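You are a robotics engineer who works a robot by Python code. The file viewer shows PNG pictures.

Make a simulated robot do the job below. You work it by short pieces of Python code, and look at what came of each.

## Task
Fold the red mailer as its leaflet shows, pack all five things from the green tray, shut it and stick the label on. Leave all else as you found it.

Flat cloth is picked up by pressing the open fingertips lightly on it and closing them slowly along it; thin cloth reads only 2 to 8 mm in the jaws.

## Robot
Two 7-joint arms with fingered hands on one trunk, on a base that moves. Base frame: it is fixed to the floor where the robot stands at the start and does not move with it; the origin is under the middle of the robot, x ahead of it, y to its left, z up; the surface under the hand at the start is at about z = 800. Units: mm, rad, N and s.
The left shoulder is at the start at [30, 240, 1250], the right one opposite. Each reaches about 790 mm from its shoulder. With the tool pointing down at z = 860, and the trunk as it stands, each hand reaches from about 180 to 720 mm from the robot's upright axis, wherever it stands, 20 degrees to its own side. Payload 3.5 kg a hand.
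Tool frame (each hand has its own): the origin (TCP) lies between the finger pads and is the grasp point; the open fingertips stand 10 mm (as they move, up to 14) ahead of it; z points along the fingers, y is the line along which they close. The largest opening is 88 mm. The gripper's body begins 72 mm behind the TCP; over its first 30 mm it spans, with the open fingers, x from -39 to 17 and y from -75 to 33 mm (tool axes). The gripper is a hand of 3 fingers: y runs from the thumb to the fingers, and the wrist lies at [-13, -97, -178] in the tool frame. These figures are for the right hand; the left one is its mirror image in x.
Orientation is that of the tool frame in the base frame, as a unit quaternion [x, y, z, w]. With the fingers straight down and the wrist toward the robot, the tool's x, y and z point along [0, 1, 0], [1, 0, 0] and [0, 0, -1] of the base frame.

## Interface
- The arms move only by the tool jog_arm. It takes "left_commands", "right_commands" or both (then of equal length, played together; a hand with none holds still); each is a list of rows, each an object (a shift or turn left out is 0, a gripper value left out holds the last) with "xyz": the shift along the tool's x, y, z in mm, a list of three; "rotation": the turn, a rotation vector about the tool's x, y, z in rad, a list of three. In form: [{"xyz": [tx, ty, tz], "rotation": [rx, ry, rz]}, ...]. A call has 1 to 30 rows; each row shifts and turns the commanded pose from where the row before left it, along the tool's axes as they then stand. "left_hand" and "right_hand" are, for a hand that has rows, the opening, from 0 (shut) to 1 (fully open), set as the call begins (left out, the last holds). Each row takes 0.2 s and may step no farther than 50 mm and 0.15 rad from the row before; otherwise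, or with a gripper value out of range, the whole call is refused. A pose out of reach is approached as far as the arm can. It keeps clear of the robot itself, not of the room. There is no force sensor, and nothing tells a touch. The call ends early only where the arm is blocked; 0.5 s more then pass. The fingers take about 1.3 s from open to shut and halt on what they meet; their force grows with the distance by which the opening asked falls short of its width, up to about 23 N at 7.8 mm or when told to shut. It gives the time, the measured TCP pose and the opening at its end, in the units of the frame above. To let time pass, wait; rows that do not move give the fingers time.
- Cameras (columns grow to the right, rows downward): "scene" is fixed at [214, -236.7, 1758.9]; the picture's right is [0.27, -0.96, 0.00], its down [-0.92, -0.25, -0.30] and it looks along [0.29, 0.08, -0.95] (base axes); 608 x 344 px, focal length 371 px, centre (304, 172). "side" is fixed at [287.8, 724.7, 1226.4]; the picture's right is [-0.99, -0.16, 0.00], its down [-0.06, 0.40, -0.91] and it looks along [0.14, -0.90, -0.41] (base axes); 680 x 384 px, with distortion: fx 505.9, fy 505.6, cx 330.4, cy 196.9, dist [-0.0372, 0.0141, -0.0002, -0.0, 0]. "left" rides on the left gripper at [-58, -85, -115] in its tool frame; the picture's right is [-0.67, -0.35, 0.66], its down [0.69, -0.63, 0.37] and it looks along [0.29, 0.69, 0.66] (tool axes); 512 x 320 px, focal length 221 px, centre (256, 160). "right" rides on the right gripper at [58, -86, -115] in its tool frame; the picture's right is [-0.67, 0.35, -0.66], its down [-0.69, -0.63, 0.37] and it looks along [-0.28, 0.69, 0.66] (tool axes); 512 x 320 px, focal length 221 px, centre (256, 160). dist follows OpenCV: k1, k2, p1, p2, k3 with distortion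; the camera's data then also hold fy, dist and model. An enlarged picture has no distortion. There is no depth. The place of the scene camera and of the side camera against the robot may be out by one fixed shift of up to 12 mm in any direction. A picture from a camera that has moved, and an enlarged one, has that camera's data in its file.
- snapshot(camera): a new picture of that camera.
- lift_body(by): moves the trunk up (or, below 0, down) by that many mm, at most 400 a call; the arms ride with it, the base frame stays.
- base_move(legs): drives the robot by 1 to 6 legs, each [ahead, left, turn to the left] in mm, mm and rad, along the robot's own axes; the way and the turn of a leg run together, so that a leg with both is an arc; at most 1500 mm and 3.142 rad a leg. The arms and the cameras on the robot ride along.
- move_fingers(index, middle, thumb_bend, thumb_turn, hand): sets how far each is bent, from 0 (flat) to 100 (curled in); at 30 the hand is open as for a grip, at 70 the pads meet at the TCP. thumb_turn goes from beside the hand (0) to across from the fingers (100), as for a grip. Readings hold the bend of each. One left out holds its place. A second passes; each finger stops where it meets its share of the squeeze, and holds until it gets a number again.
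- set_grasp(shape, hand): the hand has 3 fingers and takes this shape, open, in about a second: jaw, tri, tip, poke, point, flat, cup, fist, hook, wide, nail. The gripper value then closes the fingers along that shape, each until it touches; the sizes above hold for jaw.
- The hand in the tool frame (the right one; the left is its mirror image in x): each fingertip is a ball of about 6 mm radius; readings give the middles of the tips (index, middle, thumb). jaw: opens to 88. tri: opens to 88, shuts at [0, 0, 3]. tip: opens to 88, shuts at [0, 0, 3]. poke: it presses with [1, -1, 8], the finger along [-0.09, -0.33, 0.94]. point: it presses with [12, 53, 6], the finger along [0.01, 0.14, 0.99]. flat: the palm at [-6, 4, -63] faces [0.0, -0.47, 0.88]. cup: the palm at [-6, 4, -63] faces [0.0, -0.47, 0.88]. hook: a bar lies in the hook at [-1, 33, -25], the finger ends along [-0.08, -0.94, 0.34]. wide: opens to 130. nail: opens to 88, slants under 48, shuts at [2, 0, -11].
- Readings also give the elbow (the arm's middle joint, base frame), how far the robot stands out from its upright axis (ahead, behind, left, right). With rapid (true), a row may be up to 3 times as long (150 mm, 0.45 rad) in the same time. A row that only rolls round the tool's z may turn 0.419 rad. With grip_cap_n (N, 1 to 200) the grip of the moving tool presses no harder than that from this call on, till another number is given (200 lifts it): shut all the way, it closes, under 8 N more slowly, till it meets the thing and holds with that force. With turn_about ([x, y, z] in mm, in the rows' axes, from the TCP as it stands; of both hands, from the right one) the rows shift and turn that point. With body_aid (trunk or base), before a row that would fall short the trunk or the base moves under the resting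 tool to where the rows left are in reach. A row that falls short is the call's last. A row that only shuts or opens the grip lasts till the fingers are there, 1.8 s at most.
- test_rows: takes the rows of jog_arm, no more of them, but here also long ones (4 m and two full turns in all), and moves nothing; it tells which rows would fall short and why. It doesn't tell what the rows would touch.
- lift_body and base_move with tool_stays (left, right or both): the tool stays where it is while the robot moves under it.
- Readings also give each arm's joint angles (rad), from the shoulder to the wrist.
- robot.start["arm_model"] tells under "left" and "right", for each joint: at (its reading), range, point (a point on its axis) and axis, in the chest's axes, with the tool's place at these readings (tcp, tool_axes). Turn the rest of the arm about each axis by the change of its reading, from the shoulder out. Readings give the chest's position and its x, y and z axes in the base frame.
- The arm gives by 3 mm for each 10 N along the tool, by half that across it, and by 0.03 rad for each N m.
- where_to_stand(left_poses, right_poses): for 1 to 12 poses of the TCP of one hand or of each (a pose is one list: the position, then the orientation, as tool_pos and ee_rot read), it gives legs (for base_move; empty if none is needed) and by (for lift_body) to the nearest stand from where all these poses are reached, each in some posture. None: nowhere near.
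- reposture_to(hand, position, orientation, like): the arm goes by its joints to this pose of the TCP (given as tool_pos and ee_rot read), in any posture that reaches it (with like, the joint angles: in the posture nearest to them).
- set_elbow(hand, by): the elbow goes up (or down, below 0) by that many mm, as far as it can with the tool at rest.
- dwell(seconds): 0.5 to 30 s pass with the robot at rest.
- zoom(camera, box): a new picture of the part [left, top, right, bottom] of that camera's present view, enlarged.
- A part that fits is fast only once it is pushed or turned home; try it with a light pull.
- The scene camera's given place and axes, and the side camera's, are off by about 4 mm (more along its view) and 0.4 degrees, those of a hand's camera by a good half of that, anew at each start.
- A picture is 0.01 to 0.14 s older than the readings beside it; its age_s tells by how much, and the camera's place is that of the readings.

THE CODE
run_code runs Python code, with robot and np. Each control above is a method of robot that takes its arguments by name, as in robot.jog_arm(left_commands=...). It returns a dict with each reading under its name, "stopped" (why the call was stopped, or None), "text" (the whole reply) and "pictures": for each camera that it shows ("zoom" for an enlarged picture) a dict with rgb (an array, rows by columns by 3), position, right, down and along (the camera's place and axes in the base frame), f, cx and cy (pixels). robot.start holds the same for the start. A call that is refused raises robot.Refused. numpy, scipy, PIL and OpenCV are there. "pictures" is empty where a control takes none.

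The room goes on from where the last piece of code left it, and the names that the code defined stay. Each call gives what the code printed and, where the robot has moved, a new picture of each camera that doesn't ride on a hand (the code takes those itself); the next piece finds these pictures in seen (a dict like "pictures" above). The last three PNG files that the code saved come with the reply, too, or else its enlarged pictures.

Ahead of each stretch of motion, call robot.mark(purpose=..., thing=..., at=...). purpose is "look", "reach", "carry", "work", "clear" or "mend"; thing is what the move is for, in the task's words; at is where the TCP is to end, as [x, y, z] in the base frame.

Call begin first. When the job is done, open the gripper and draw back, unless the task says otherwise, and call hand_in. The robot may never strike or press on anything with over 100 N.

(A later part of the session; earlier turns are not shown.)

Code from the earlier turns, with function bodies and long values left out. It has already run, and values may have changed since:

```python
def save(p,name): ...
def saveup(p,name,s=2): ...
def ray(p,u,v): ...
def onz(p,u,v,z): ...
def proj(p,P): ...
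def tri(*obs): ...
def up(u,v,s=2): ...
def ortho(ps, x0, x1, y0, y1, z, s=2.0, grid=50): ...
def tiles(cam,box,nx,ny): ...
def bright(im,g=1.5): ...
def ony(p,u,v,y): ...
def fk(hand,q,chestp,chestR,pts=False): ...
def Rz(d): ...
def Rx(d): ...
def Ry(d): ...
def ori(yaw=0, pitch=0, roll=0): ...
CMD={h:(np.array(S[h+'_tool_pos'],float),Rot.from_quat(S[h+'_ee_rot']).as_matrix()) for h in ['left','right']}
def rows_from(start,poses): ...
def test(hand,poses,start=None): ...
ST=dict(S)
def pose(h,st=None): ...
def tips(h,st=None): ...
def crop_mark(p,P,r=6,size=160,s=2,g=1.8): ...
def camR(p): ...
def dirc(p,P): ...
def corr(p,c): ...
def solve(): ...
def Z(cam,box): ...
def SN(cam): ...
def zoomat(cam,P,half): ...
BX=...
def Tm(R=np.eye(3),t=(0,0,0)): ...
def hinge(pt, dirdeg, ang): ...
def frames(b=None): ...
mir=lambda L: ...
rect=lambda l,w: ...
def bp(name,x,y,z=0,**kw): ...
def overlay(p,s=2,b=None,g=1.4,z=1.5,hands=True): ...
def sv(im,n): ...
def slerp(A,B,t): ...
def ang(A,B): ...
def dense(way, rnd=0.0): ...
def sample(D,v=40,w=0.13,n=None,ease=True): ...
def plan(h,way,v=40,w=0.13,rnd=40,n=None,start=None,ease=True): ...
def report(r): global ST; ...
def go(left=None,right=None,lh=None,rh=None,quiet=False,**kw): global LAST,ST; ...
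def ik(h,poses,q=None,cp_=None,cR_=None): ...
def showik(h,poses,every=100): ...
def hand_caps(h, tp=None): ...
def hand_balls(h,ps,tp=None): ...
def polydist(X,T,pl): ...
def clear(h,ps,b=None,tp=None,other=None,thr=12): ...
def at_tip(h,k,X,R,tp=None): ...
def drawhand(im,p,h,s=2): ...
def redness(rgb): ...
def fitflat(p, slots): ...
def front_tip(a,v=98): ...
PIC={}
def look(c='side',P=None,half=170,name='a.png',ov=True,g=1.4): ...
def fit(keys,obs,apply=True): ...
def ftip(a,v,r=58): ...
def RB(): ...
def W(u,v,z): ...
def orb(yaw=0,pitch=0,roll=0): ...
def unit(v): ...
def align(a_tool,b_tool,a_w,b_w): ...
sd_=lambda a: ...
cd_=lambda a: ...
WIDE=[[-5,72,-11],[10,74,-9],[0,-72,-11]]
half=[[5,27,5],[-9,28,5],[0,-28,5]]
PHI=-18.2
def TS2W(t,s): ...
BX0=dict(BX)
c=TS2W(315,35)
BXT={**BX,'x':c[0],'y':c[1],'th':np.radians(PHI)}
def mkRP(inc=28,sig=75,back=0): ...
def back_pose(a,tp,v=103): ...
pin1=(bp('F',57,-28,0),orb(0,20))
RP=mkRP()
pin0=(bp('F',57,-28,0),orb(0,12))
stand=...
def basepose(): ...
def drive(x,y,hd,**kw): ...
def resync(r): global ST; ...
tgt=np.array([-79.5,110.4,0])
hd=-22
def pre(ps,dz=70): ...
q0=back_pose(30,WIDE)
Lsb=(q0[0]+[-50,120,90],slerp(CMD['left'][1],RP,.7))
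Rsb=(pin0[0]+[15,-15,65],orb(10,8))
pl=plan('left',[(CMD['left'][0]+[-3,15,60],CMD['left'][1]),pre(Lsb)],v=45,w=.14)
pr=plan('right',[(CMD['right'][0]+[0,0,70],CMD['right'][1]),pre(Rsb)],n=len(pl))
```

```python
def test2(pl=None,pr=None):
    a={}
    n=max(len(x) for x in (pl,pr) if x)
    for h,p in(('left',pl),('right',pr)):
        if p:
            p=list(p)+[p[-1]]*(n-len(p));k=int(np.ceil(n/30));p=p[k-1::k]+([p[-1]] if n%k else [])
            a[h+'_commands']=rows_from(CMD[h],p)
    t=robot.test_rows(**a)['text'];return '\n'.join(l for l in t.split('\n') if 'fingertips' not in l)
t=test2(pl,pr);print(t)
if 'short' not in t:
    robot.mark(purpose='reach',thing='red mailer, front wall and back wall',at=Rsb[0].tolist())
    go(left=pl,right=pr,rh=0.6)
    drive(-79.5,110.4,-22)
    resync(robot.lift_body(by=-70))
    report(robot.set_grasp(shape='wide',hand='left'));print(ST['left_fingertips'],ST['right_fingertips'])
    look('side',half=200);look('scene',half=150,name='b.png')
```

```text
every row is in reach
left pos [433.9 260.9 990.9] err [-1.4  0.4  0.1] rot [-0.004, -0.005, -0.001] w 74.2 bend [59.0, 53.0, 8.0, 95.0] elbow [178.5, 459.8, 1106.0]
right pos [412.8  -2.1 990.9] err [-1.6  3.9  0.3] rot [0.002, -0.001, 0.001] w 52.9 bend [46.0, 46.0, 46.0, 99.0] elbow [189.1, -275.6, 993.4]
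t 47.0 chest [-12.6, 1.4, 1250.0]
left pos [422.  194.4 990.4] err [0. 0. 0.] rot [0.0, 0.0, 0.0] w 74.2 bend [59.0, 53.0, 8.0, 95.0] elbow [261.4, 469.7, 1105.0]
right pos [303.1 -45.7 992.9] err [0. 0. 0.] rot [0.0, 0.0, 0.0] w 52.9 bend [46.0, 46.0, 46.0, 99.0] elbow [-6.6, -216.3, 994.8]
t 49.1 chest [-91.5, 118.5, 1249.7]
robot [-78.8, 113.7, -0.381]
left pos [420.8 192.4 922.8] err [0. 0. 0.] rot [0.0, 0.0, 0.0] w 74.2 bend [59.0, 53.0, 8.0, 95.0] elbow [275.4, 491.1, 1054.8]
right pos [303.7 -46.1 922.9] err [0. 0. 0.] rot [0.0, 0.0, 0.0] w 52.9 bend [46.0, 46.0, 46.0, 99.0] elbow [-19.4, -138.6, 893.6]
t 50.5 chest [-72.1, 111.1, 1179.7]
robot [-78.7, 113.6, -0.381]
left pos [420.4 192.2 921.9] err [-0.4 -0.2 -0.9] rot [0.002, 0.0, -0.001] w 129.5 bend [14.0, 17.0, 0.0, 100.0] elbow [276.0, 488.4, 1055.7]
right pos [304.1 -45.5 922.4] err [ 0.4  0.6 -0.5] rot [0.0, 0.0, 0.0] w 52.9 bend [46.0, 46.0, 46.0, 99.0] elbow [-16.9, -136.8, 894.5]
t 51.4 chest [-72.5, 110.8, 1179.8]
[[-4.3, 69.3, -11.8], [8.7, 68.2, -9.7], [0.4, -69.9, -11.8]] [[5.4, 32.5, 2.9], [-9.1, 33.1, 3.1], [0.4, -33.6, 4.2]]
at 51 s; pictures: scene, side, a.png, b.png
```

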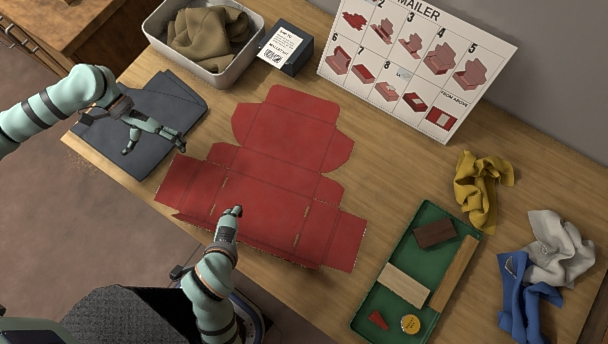

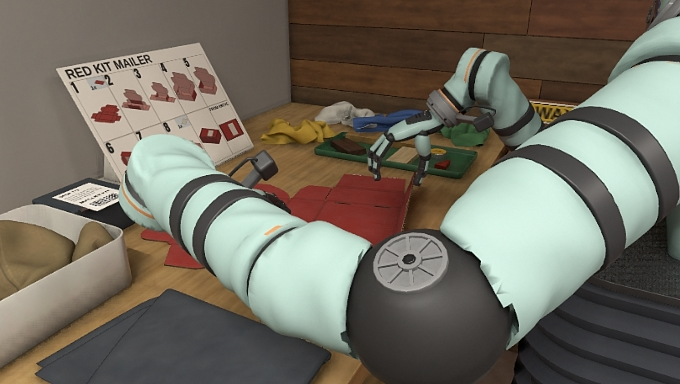

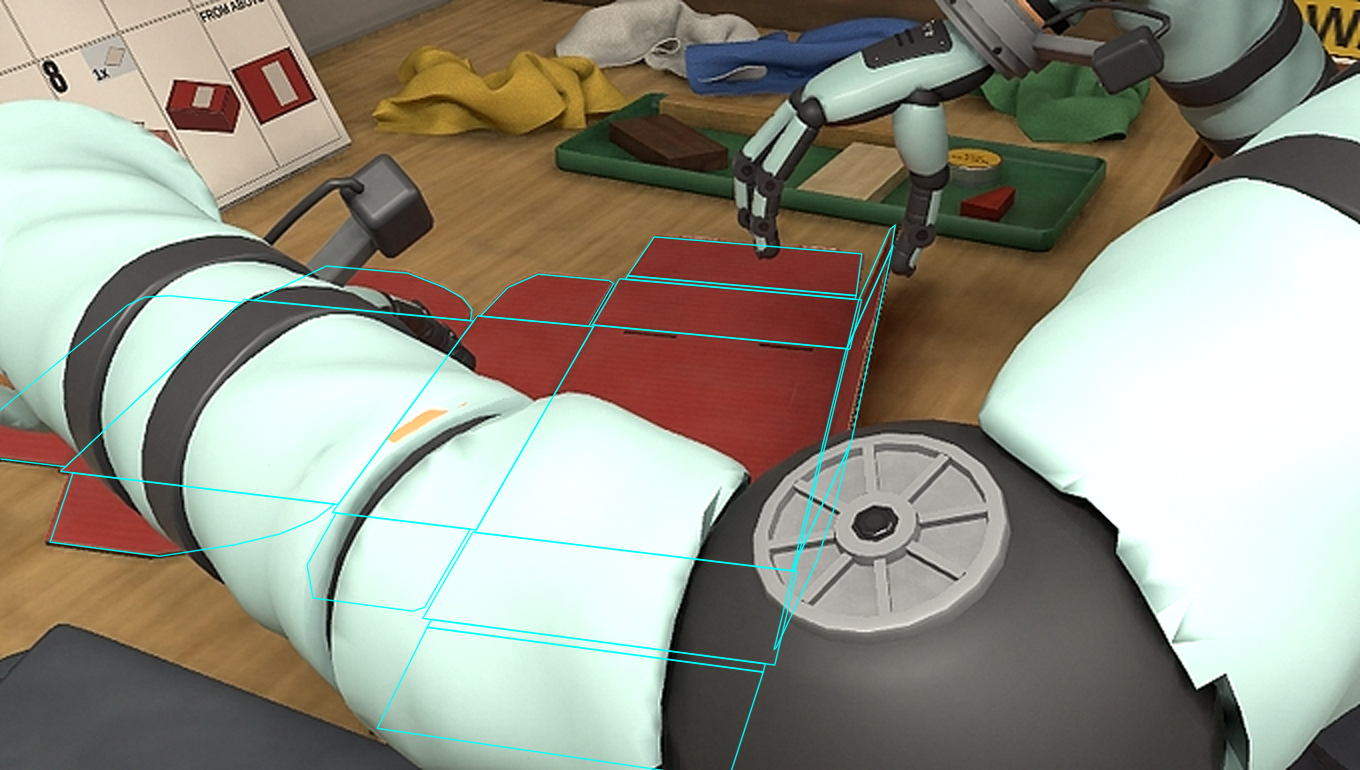

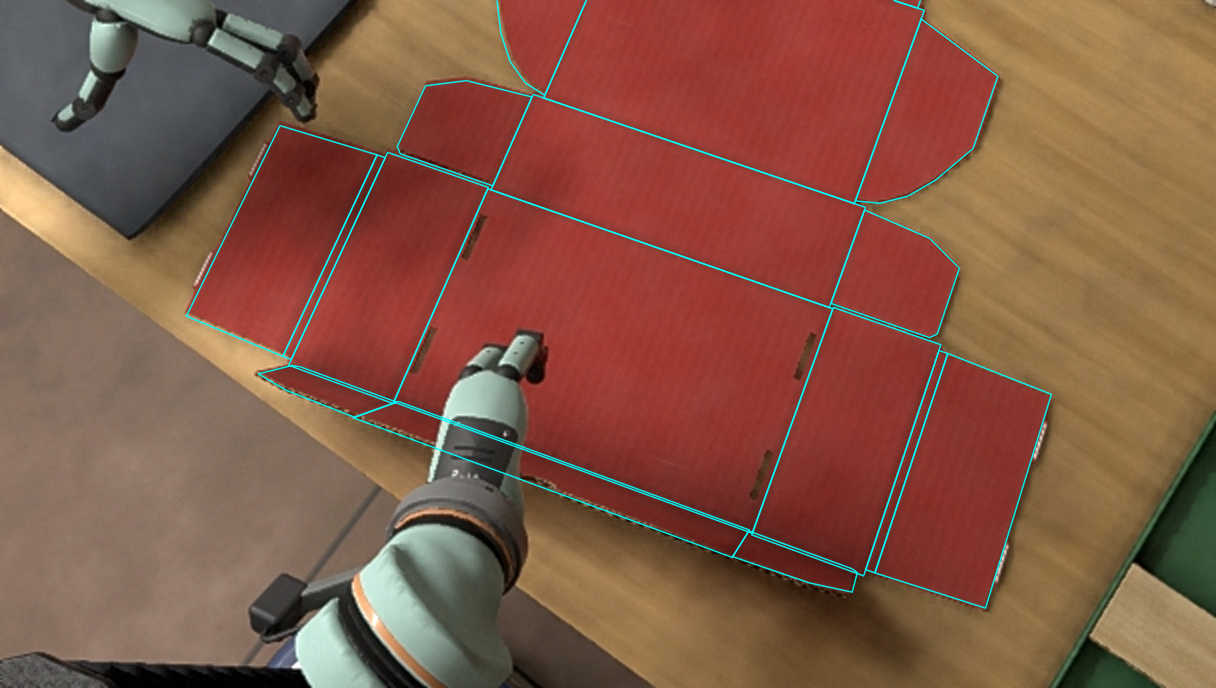

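```python
def checktips(lst,name='a.png'):
    ims=[]
    for cam,h,k in lst:
        P=tips(h)[k];p=zoomat(cam,P,56 if cam=='side' else 50);ims.append(crop_mark(p,P,s=3 if cam=='side' else 4))
    sv(np.hstack(ims),name)
checktips([('side','right',0),('side','right',2),('scene','left',2),('scene','left',1)])
look('right',half=None,name='b.png')
```

```text
at 51 s; pictures: a.png, b.png
```

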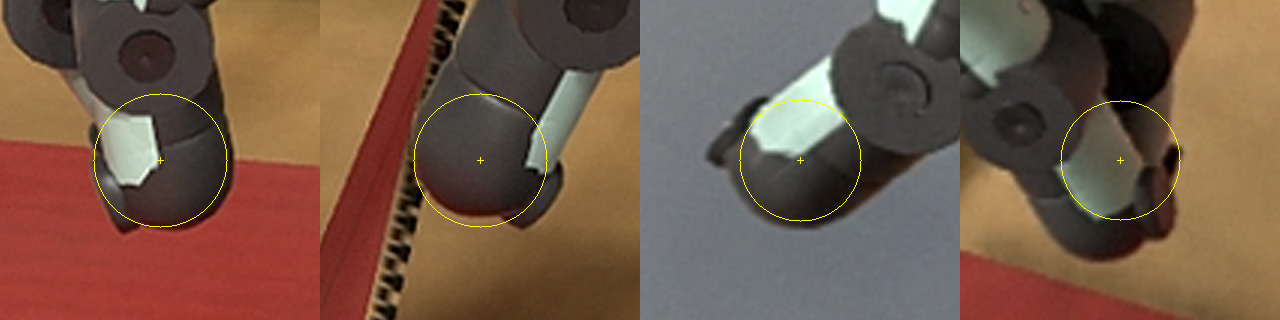

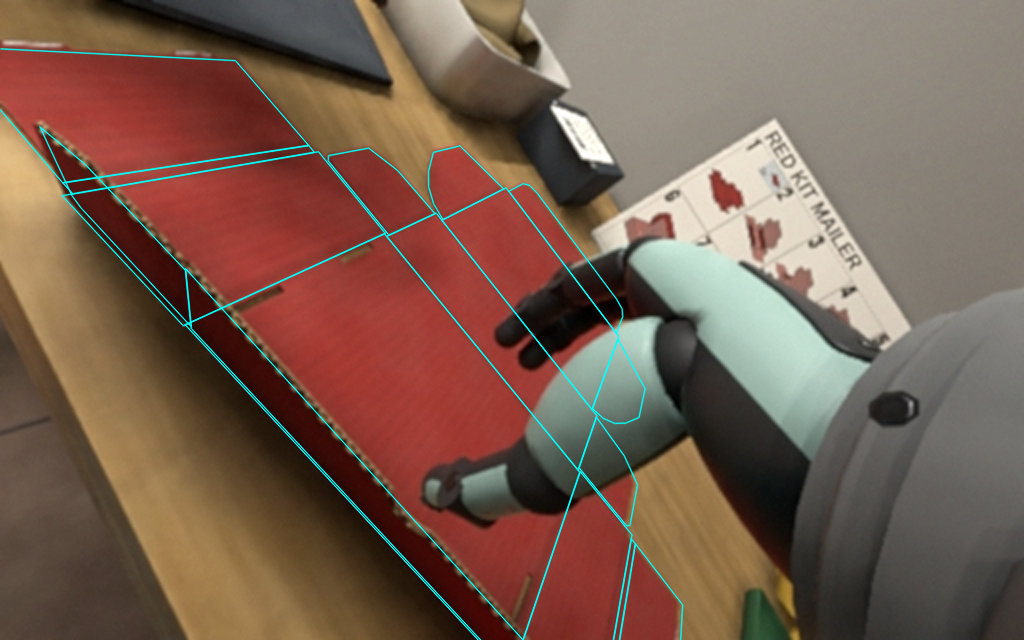

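```python
WIDE=np.array(ST['left_fingertips'])
pin0=(bp('F',56,-30,0),orb(0,10))
BXN={**BX,'x':330.0}
dN=np.array([BXN['x']-BX['x'],0,0])
lift=(pin0[0]+dN+[15,0,135],RB()@Rx(10)@ori(0,6))
pr=plan('right',[(pin0[0]+[0,0,35],pin0[1]),pin0],v=30,rnd=20)
prl=plan('right',[(pin0[0]+[0,0,25],pin0[1]),lift],start=pin0)
print(test2(None,pr+prl+plan('right',[(pin0[0]+dN,pin0[1])],start=lift)))
BX0=dict(BX);BX.update(BXN)
RP=mkRP(24,70,6)
ins=at_tip('left',0,W(187,100,31),RP)
out=(ins[0]+RB()@[0,105,8],RP)
print(ins[0],'tips',[Rz(-np.degrees(BX['th']))@(ins[0]+RP@t-W(0,0,0)) for t in WIDE]);print(clear('left',ins,{'B':25,'lid':0,'flL':20},thr=35))
BX.update(BX0)
pl=plan('left',[out],n=len(pr));print(clear('left',out,thr=35))
print(test2(pl+plan('left',[ins],start=out),pr))
for q,e,w,err in ik('left',pl+[ins])[-2:]:print(np.round(q,2).tolist(),e,w,err)
```

```text
every row is in reach
[475.9  67.  824.2] tips [array([187., 100.,  31.]), array([189.5, 104.2,  18.7]), array([ 98. , 207.1,  32.6])]
lid:idx2 4.8; flL:palm -1.6; eBL:th3 16.6; oL:th3 31.1; sL:th3 32.3; iL:th3 32.1; table:mid3 12.5
eBL:mid3 22.5; table:mid3 20.5
every row is in reach
[0.69, 0.75, -0.47, 0.83, 2.61, -1.64, -0.01] [ 292.9  408.5 1005.4] [557.  342.5 913.6] 5.624601154033952e-05
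[0.79, 0.59, -0.56, 0.81, 2.48, -1.43, -0.02] [302.7 353.1 997.3] [549.3 237.8 905.6] 6.827561092273904e-05
at 51 s; pictures: scene, side
```

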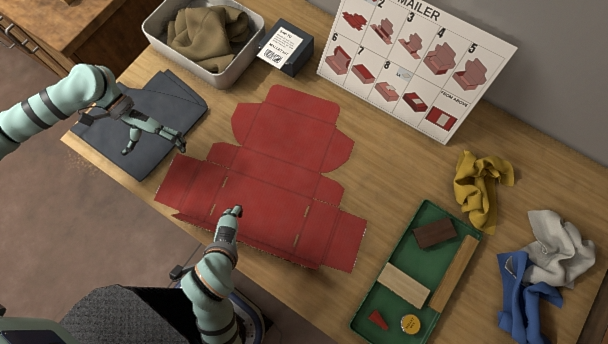

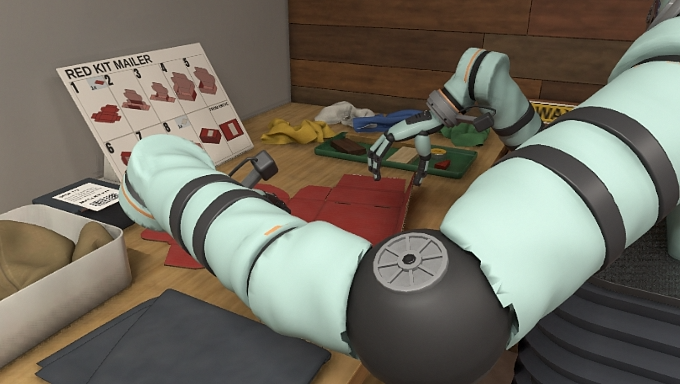

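```python
out=(ins[0]+RB()@[0,118,14],RP)
pl=plan('left',[out],n=len(pr));pr=plan('right',[(pin0[0]+[0,0,35],pin0[1]),pin0],v=30,rnd=20,n=len(pl))
print([clear('left',a,thr=10)+'|'+clear('right',b,thr=8) for a,b in zip(pl,pr)])
robot.mark(purpose='reach',thing='red mailer, front wall',at=pin0[0].tolist())
go(left=pl,right=pr,rh=0.4)
go(right=[CMD['right']],rh=0.0);print(ST['right_fingertips'])
robot.mark(purpose='work',thing='red mailer, lift to reach under the back wall',at=lift[0].tolist())
go(right=plan('right',[(pin0[0]+[0,0,25],pin0[1]),lift],v=25))
look('side',half=None,ov=False);look('scene',half=170,name='b.png',ov=False);look('left',half=None,name='c.png',ov=False)
```

```text
['|', '|', '|', '|', '|']
left pos [485.  185.8 835.4] err [ 0.4  1.2 -2.8] rot [-0.001, 0.006, 0.001] w 129.9 bend [13.0, 15.0, 0.0, 100.0] elbow [286.8, 410.9, 1000.4]
right pos [288.  -33.3 854.5] err [ 0.   0.1 -0.1] rot [-0.005, -0.001, -0.002] w 35.5 bend [54.0, 54.0, 53.0, 100.0] elbow [-43.9, -202.8, 892.8]
t 52.9 chest [-72.7, 109.9, 1178.3]
left pos [485.1 185.7 835.3] err [ 0.5  1.1 -2.9] rot [0.002, 0.004, -0.0] w 129.9 bend [13.0, 15.0, 0.0, 100.0] elbow [286.2, 411.8, 1004.8]
right pos [288.1 -33.5 854.4] err [ 0.1 -0.1 -0.2] rot [-0.005, -0.001, -0.002] w 2.1 bend [71.0, 71.0, 68.0, 100.0] elbow [-40.6, -203.1, 890.6]
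t 55.2 chest [-72.7, 109.9, 1178.3]
[[4.3, 3.3, 2.0], [-6.9, 2.5, 3.3], [-0.5, -6.4, 1.7]]
left pos [485.2 185.8 835.2] err [ 0.6  1.2 -3. ] rot [0.001, 0.004, 0.003] w 129.9 bend [13.0, 15.0, 0.0, 100.0] elbow [286.2, 411.8, 1004.8]
right pos [254.1 -34.2 988.2] err [ 0.9 -0.8 -1.4] rot [-0.002, -0.007, -0.002] w 1.4 bend [71.0, 71.0, 68.0, 100.0] elbow [28.8, -199.5, 921.5]
t 57.0 chest [-72.4, 109.9, 1178.6]
at 57 s; pictures: scene, side, a.png, b.png, c.png
```

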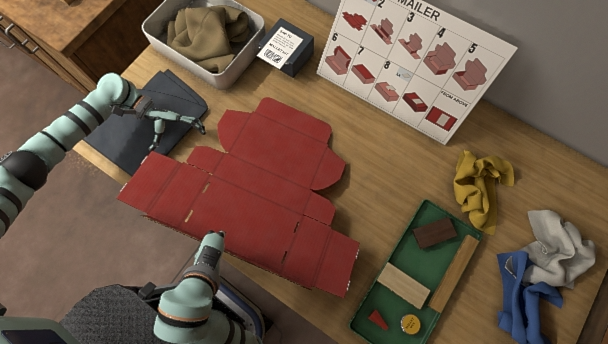

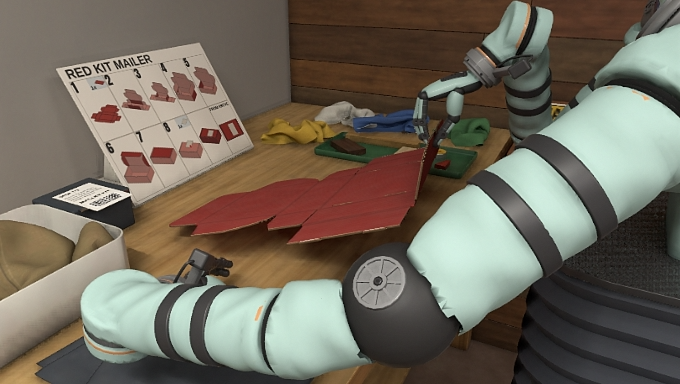

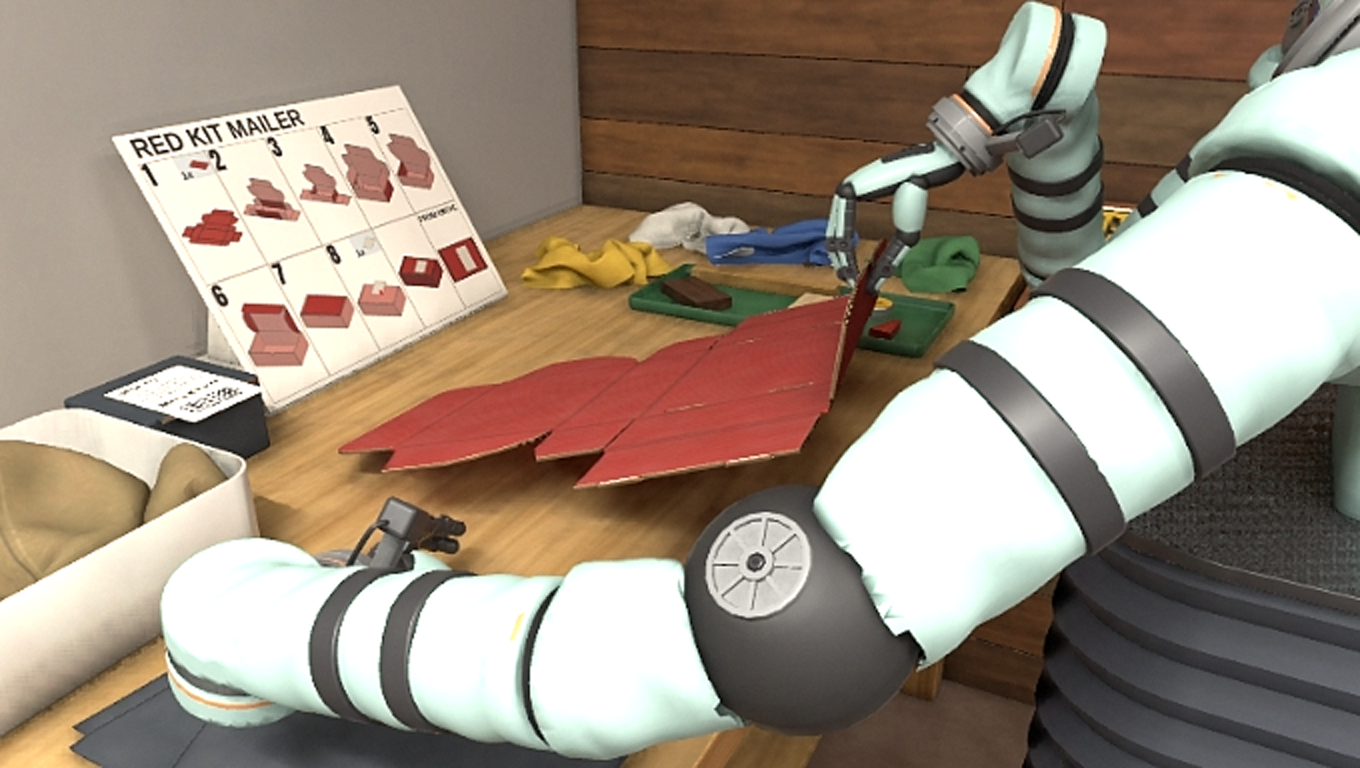

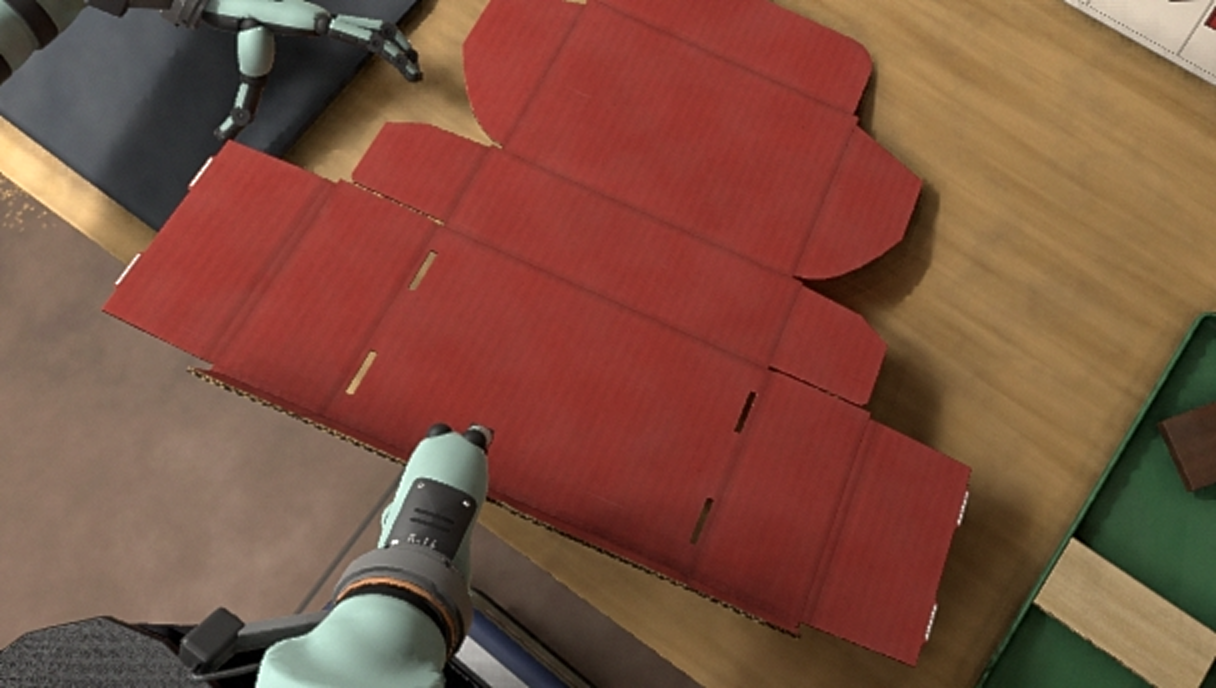

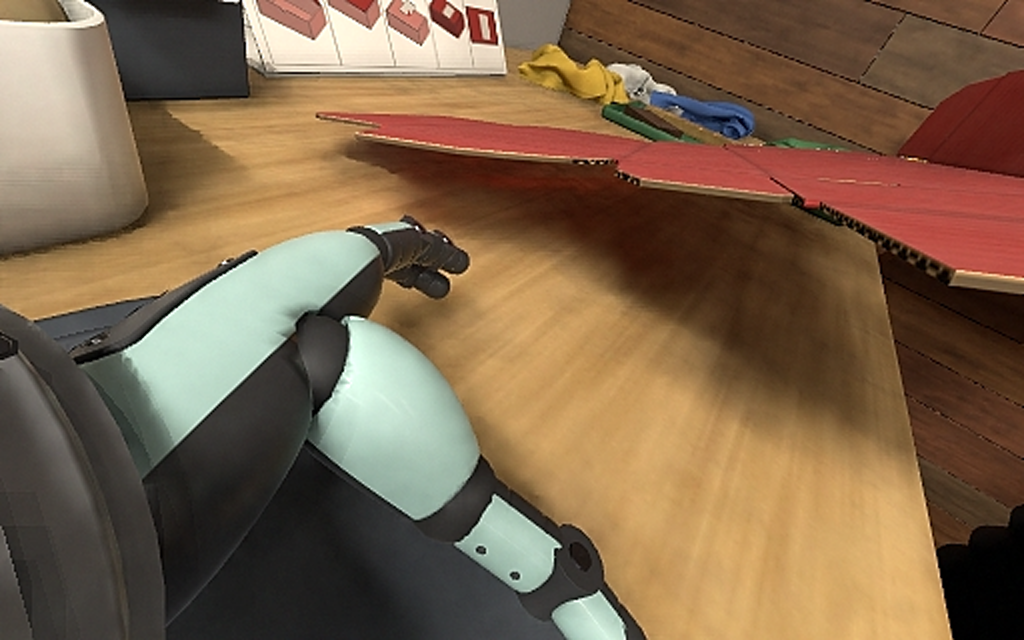

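```python
BX.update(z=0.,rl=0.,pt=0.)
_frames0=frames
def frames(b=None):
    b=b or BX;T=_frames0(b)
    if b.get('z') or b.get('rl') or b.get('pt'):
        B0=T['base'];B1=B0@Tm(Ry(b['pt'])@Rx(b['rl']),(0,0,b['z']));D=B1@np.linalg.inv(B0)
        T={k:D@v for k,v in T.items()}
    return T
BX.update(x=330,z=100,rl=10,pt=15)
obs=[('b','base',(56.2,117.1),(435,253)),('b','base',(-56.2,117.1),(350,392)),('b','base',(56.2,-117.1),(753,394)),('b','base',(-56.2,-117.1),(694,541)),
('b','iL',(71,70.5),(103,311)),('b','iL',(71,-70.5),(230,141)),('b','iR',(71,70.5),(970,468)),('b','iR',(71,-70.5),(916,663)),('b','eBL',(72,-54),(388,122)),('b','eBR',(72,54),(886,346)),
('b','flR',(63,120),(921,181)),('b','flL',(63,-64),(463,46)),('b','lid',(150,-112.5),(858,116)),('b','lid',(0,112.5),(501,146)),
('a','iL',(71,-70.5),(577,485)),('a','iL',(71,70.5),(801,450)),('a','eBL',(72,-54),(536,458)),('a','flL',(63,-120),(385,468)),('a','tuck',(65,95),(339,450)),
('c','iL',(71,-70.5),(952,271)),('c','flL',(63,-120),(357,134)),('c','eBL',(72,-54),(640,178)),('c','eBL',(72,-7),(788,194))]
fit(['x','y','th','z','rl','pt','B','lid','oL','oR','tuck'],obs)
print(bp('flL',63,-64),bp('flL',40,-28),bp('lid',37,100),bp('eBL',72,-54),bp('tuck',67,-88))
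for f in np.linspace(0,1,6):
    q=(out[0]*(1-f)+ins[0]*f,RP);print(clear('left',q,thr=30))
look('scene',half=170,name='b.png')
```

```text
{'x': 328.1, 'y': -61.9, 'th': -0.0788, 'z': 104.0, 'rl': 8.9, 'pt': 17.0, 'B': 1.8, 'lid': 1.8, 'oL': -0.4, 'oR': -0.0, 'tuck': -0.4} res mm [1.2 0.4 1.3 1.3 0.8 0.3 0.7 0.9 2.1 0.9 0.8 0.9 1.2 2.3 1.5 0.6 1.6 2.3 1.4 1.6 1.5 1.8 0.7]
[554.8  93.2 874.9] [517.1  73.7 879.9] [519.3  21.4 870.1] [476.6 116.7 897.3] [ 670.5 -178.5  800.1]
table:mid3 26.5
table:mid3 23.7
flL:idx2 21.0; table:mid3 20.9
flL:idx1 12.1; table:mid3 18.1
lid:idx2 23.4; flL:idx1 6.7; table:mid3 15.3
lid:idx1 12.6; flL:palm -0.6; table:mid3 12.5
at 57 s; pictures: b.png
```

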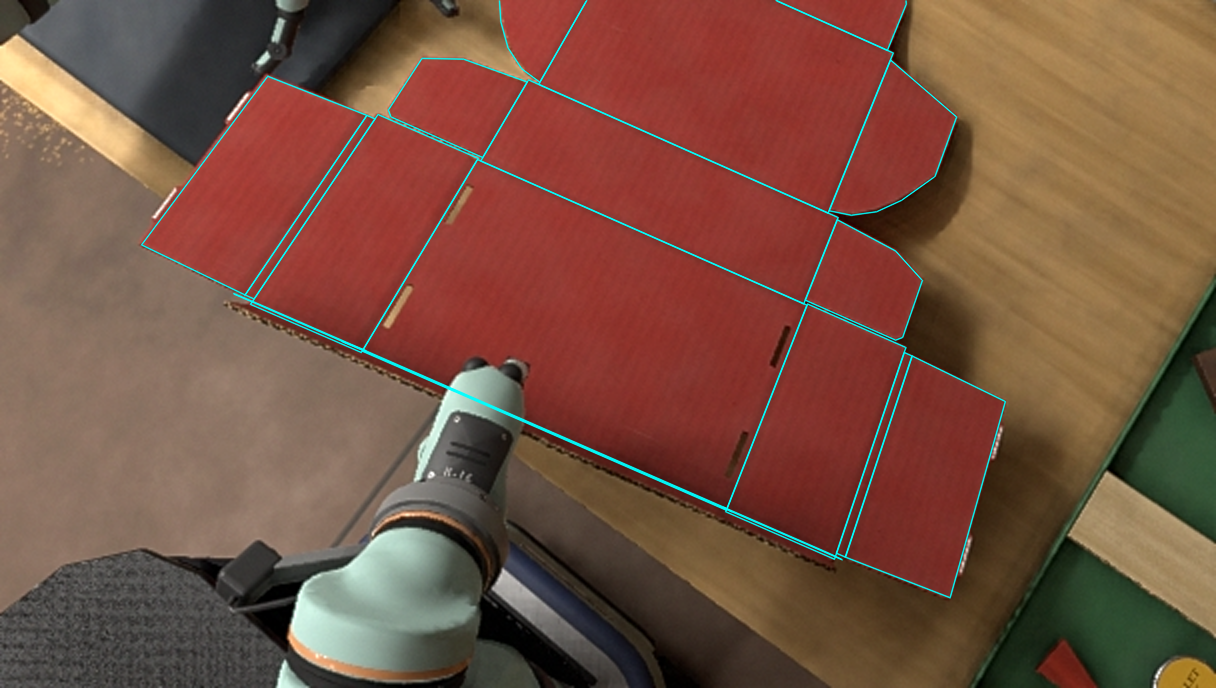

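```python
ins2=(ins[0]+RB()@[0,2,0],RP)
robot.mark(purpose='reach',thing='red mailer, back wall',at=ins2[0].tolist())
go(left=plan('left',[ins2],v=30),quiet=True)
BX.update(x=330,y=-68,th=-0.075,z=0.,rl=0.,pt=0.,B=0,lid=0,oL=0,oR=0,tuck=0)
down=(bp('F',56,-30,0,F=56)+[0,0,1.5],orb(0,18))
robot.mark(purpose='carry',thing='red mailer',at=down[0].tolist())
go(right=plan('right',[(down[0]+[2,0,25],slerp(CMD['right'][1],down[1],.9)),down],v=22))
look('side',half=None,ov=False);look('scene',half=170,name='b.png',ov=True);look('left',half=None,name='c.png',ov=False)
```

```text
left pos [476.   68.  823.9] err [-0.1 -0.9 -0.3] rot [0.001, 0.003, 0.003] w 129.9 bend [13.0, 15.0, 0.0, 100.0] elbow [295.7, 350.3, 990.1]
right pos [223.7 -29.6 850.4] err [-1.   0.4  1. ] rot [0.001, -0.009, 0.002] w 0.7 bend [71.0, 71.0, 68.0, 100.0] elbow [-50.2, -283.0, 925.0]
t 60.5 chest [-75.6, 109.0, 1178.1]
at 60 s; pictures: scene, side, a.png, b.png, c.png
```

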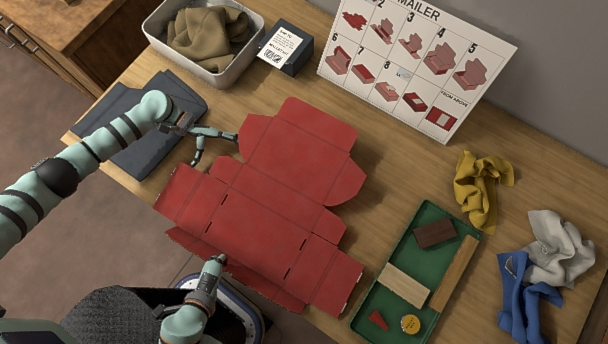

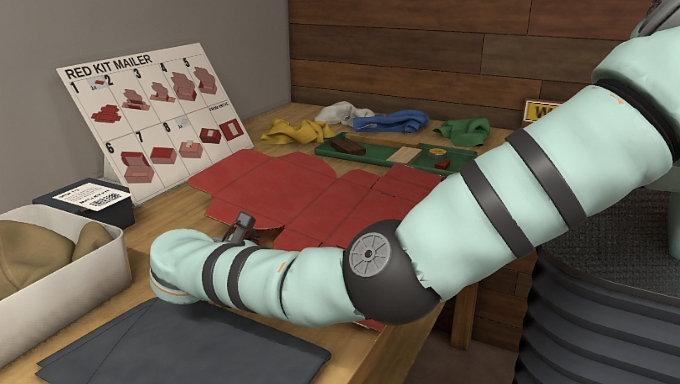

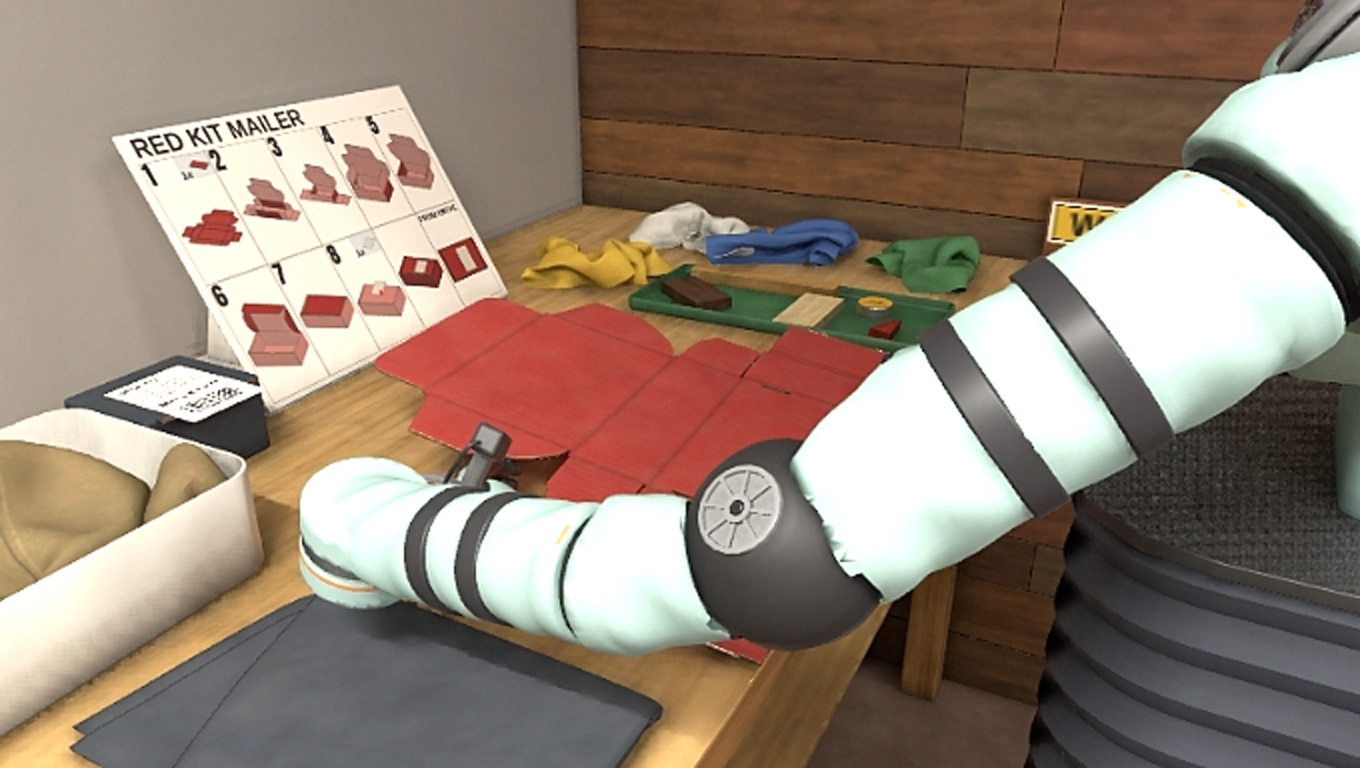

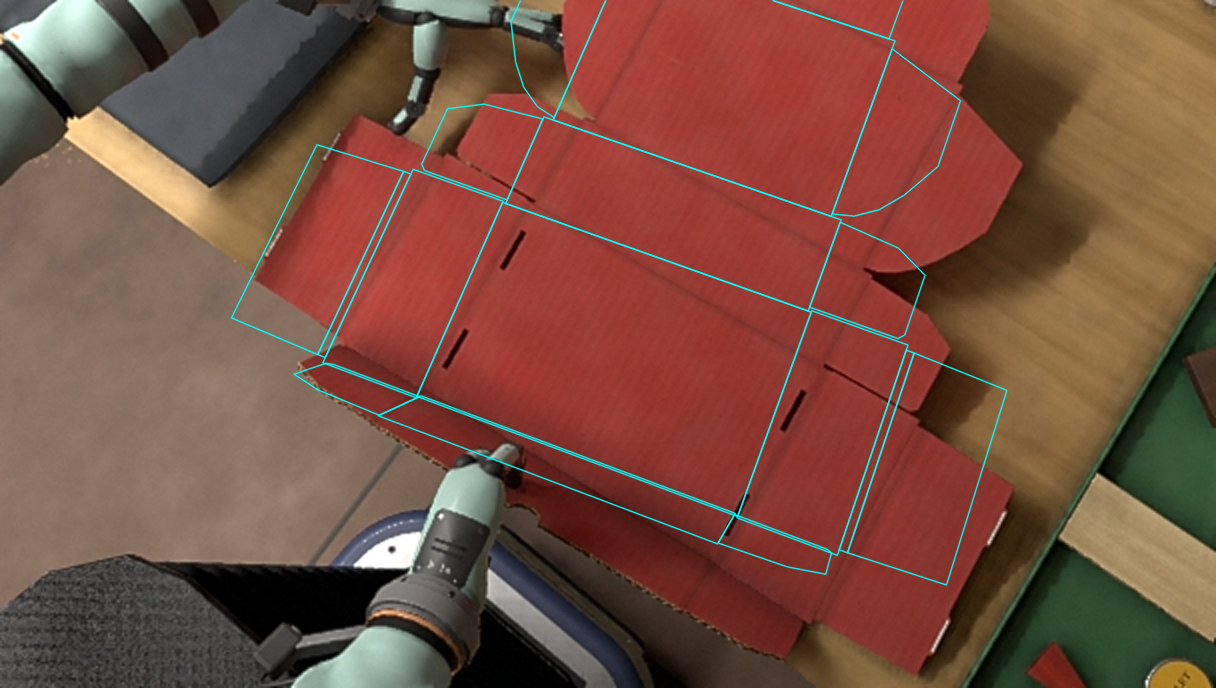

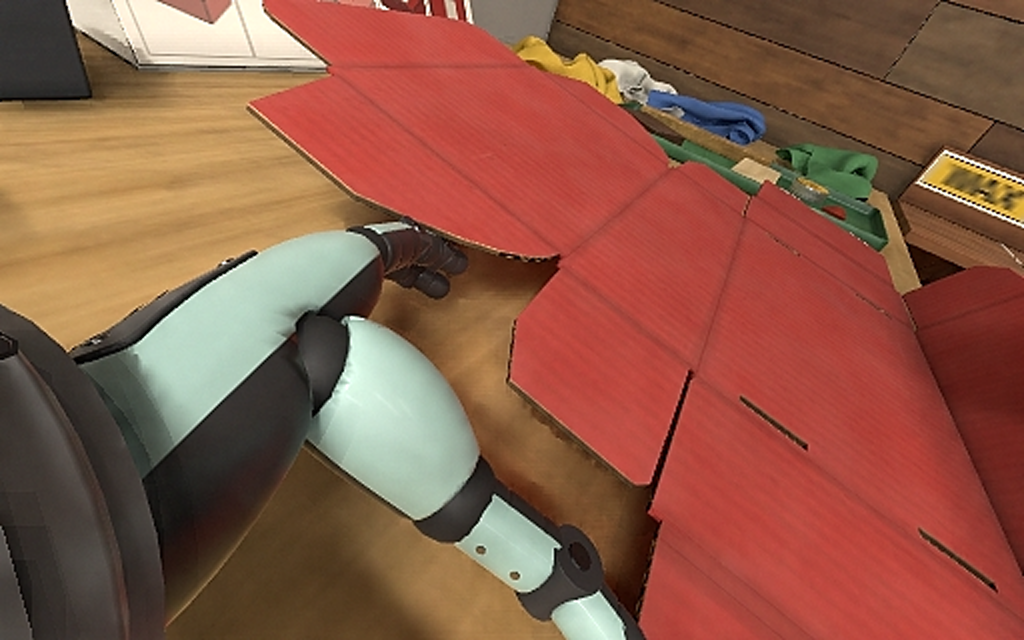

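```python
BX.update(z=15,pt=-10,th=-.24)
obs=[('b','base',(56.2,117.1),(523,232)),('b','base',(-56.2,117.1),(446,367)),('b','base',(56.2,-117.1),(803,392)),('b','base',(-56.2,-117.1),(727,533)),
('b','iL',(71,70.5),(254,280)),('b','iL',(71,-70.5),(358,116)),('b','iR',(71,70.5),(1013,487)),('b','iR',(71,-70.5),(920,673)),('b','eBL',(72,-54),(491,95)),('b','eBR',(72,54),(949,349)),
('b','flR',(63,120),(1021,164)),('b','lid',(150,-112.5),(963,88)),('b','lid',(0,112.5),(595,118)),('b','eFR',(72,-54),(797,642)),('b','eFL',(72,54),(297,364)),
('a','flL',(63,-120),(412,429)),('a','flR',(63,120),(594,304)),
('c','flL',(63,-120),(249,105)),('c','eBL',(72,-54),(514,321)),('c','eBL',(72,-7),(509,381)),('c','base',(56.2,117.1),(741,398)),('c','base',(-56.2,117.1),(994,587)),('c','lid',(150,112.5),(326,66))]
fit(['x','y','th','z','rl','pt','B','lid','F'],obs)
def toTS(X): return (Rz(-PHI)@np.array(X))
for k,q in {'FL':('base',-76.5,122.7),'FR':('base',-76.5,-122.7),'iL':('iL',71,70.5),'iR':('iR',71,-70.5)}.items(): print(k,toTS(bp(*q)))
T=frames()['lid'];print([T[:3,:3].T@(t-T[:3,3]) for t in tips('left')]);print(clear('left',pose('left'),thr=30))
look('scene',half=170,name='b.png')
```

```text
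{'x': 313.8, 'y': -81.2, 'th': -0.2436, 'z': 10.4, 'rl': 0.6, 'pt': -8.9, 'B': 4.8, 'lid': -3.4, 'F': 73.7} res mm [ 2.1  0.1  2.7  0.5  2.8  2.1  2.5  2.7  1.9  1.3  1.3  1.4  2.8  5.4  7.2  2.6  3.2  0.8 16.7 49.5  1.4  3.1  2.1]
FL [238.8 137.6 801.3]
FR [ 257.4 -107.1  798.8]
iL [233.3 288.6 803.8]
iR [ 274.7 -257.2  798.2]
[array([ 31.4, 145.9, -18.1]), array([ 33.6, 149.7, -31.1]), array([-73.1, 237.5,   3.5])]
flL:idx2 -0.3; sL:th3 29.1; iL:th3 1.1; table:mid3 11.9
at 60 s; pictures: b.png
```

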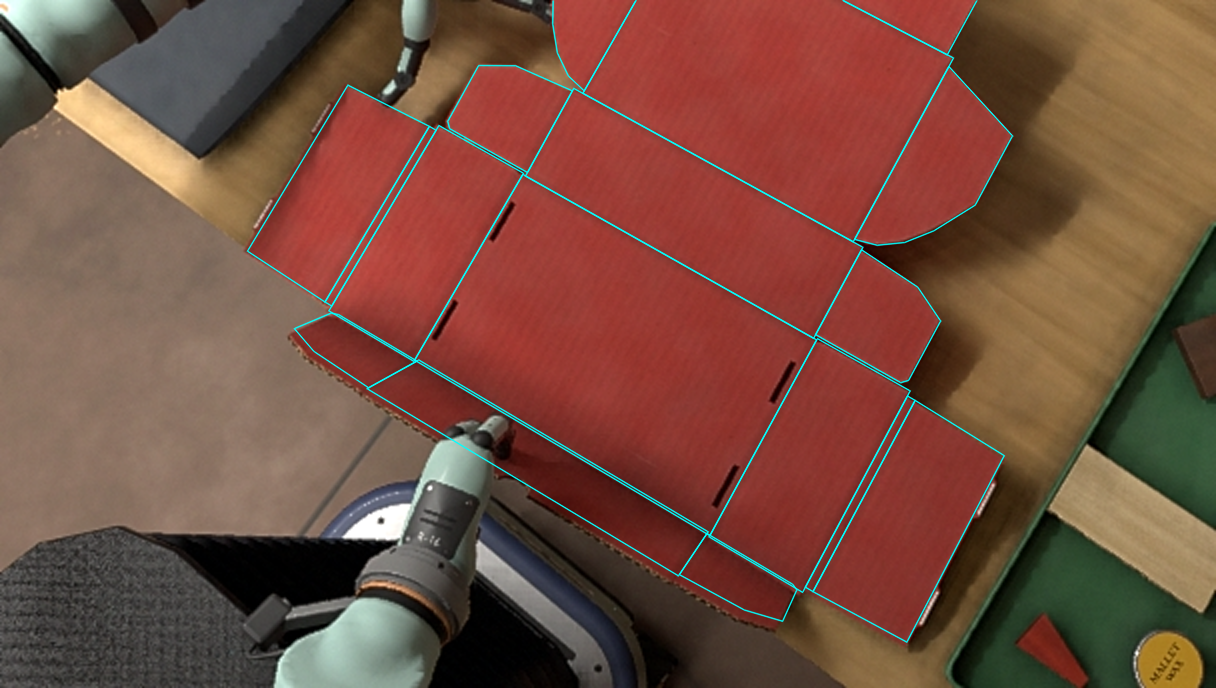

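```python
obs[18]=('c','eBL',(47,-67),(514,321));obs[19]=('c','eBL',(72,-54),(509,381))
PIC_b=PIC['b']
BX.update(B=1,lid=0,F=70)
obs2=[o for o in obs if o[0]!='b']
# the scene picture of the picks was the one before the last overlay: same place, same zoom centre as the old BX
pb_old=zoomat('scene',[330,-68,830],170)
obs3=[((pb_old if o[0]=='b' else o[0]),)+o[1:] for o in obs]
fit(['x','y','th','z','rl','pt','B','lid','F','flL'],obs3)
TILT=dict(BX)
CL=np.array([[4.3,3.3,2.0],[-6.9,2.5,3.3],[-0.5,-6.4,1.7]])
Rh=orb(8,10)
def holdpose(u,v,R,press=0,h='right',tp=None):
    tp=np.array(CL if tp is None else tp);low=(tp@R.T)[:,2].min()
    P=W(u,v,0);P[2]=803+6-low-press;return (P,R)
hp=holdpose(-34,45,Rh)
p0,R0_=CMD['right'];upw=frames()['F'][:3,0]
way1=[(p0+upw*32+[0,0,4],R0_)]
way2=[(hp[0]+RB()@[-18,-4,78],slerp(R0_,Rh,.7)),(hp[0]+[0,0,16],Rh)]
p1=plan('right',way1,v=16,ease=False);p2=plan('right',way2,start=way1[0],v=25,rnd=25)
print([clear('right',q,tp=CL,thr=10) for q in p1[-1:]+p2]);print(clear('right',hp,{'z':0,'pt':0,'rl':0},tp=CL,thr=20));print(test2(None,p1+p2+[hp]))
```

```text
{'x': 313.6, 'y': -81.0, 'th': -0.243, 'z': 10.9, 'rl': 0.1, 'pt': -9.0, 'B': 1.0, 'lid': 1.9, 'F': 74.3, 'flL': 3.2} res mm [1.9 0.2 2.5 0.3 3.3 1.6 2.4 2.5 0.5 1.1 0.9 1.7 3.4 5.4 7.7 2.4 2.9 0.7 2.7 2.7 1.5 3.1 1. ]
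['F:mid3 6.8', 'F:th3 6.9', '', '', '', '', 'base:mid3 9.4']
base:th3 -0.4; F:th1 10.7; table:th3 2.6
every row is in reach
at 60 s; pictures: scene, side, 195_zoom.png
```

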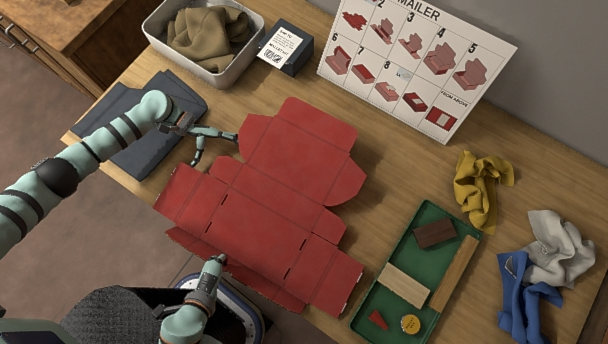

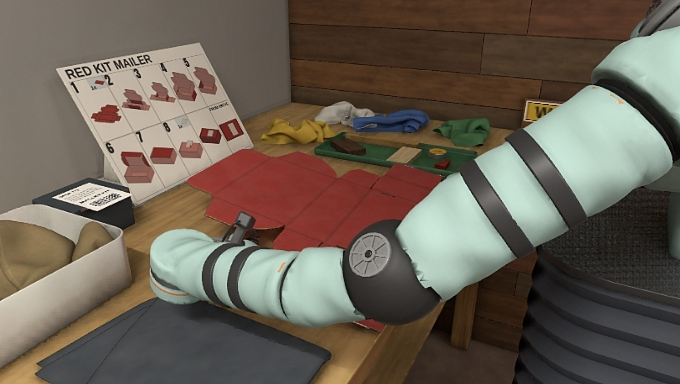

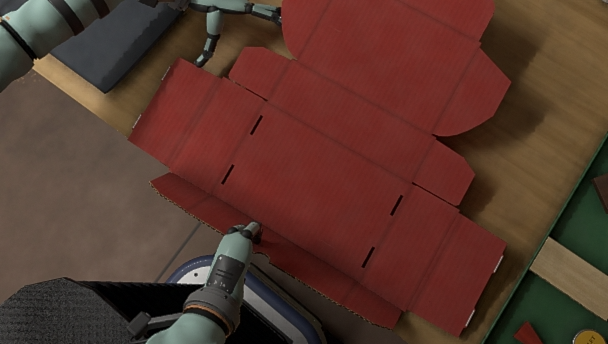

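```python
robot.mark(purpose='reach',thing='red mailer, base panel',at=hp[0].tolist())
go(right=[CMD['right']]*2+p1,rh=0.25,quiet=True)
go(right=p2+[(hp[0]+[0,0,d],Rh) for d in (10,5,1,-2,-5,-7)],rh=0.0);print(ST['right_fingertips'],tips('right'))
BX.update(z=0,pt=0,rl=0,B=20,lid=3,flL=8,F=72)
look('side',half=None,ov=False);look('scene',half=170,name='b.png',ov=True);look('left',half=None,name='c.png',ov=True)
```

```text
left pos [476.9  67.6 823.2] err [ 0.8 -1.3 -1. ] rot [0.001, 0.001, 0.001] w 129.9 bend [13.0, 15.0, 0.0, 100.0] elbow [297.3, 347.6, 990.7]
right pos [290.9 -30.4 811. ] err [-0.6 -1.3  6.2] rot [-0.004, -0.011, -0.005] w 0.0 bend [71.0, 72.0, 72.0, 100.0] elbow [-2.3, -260.6, 931.4]
t 66.0 chest [-75.9, 109.3, 1178.9]
[[5.0, -1.6, 1.5], [-8.7, -0.2, 1.7], [-0.9, 1.1, -0.5]] [[290.2 -25.3 809.2]
 [290.1 -39.1 809.3]
 [291.8 -31.4 811.7]]
at 66 s; pictures: scene, side, a.png, b.png, c.png
```

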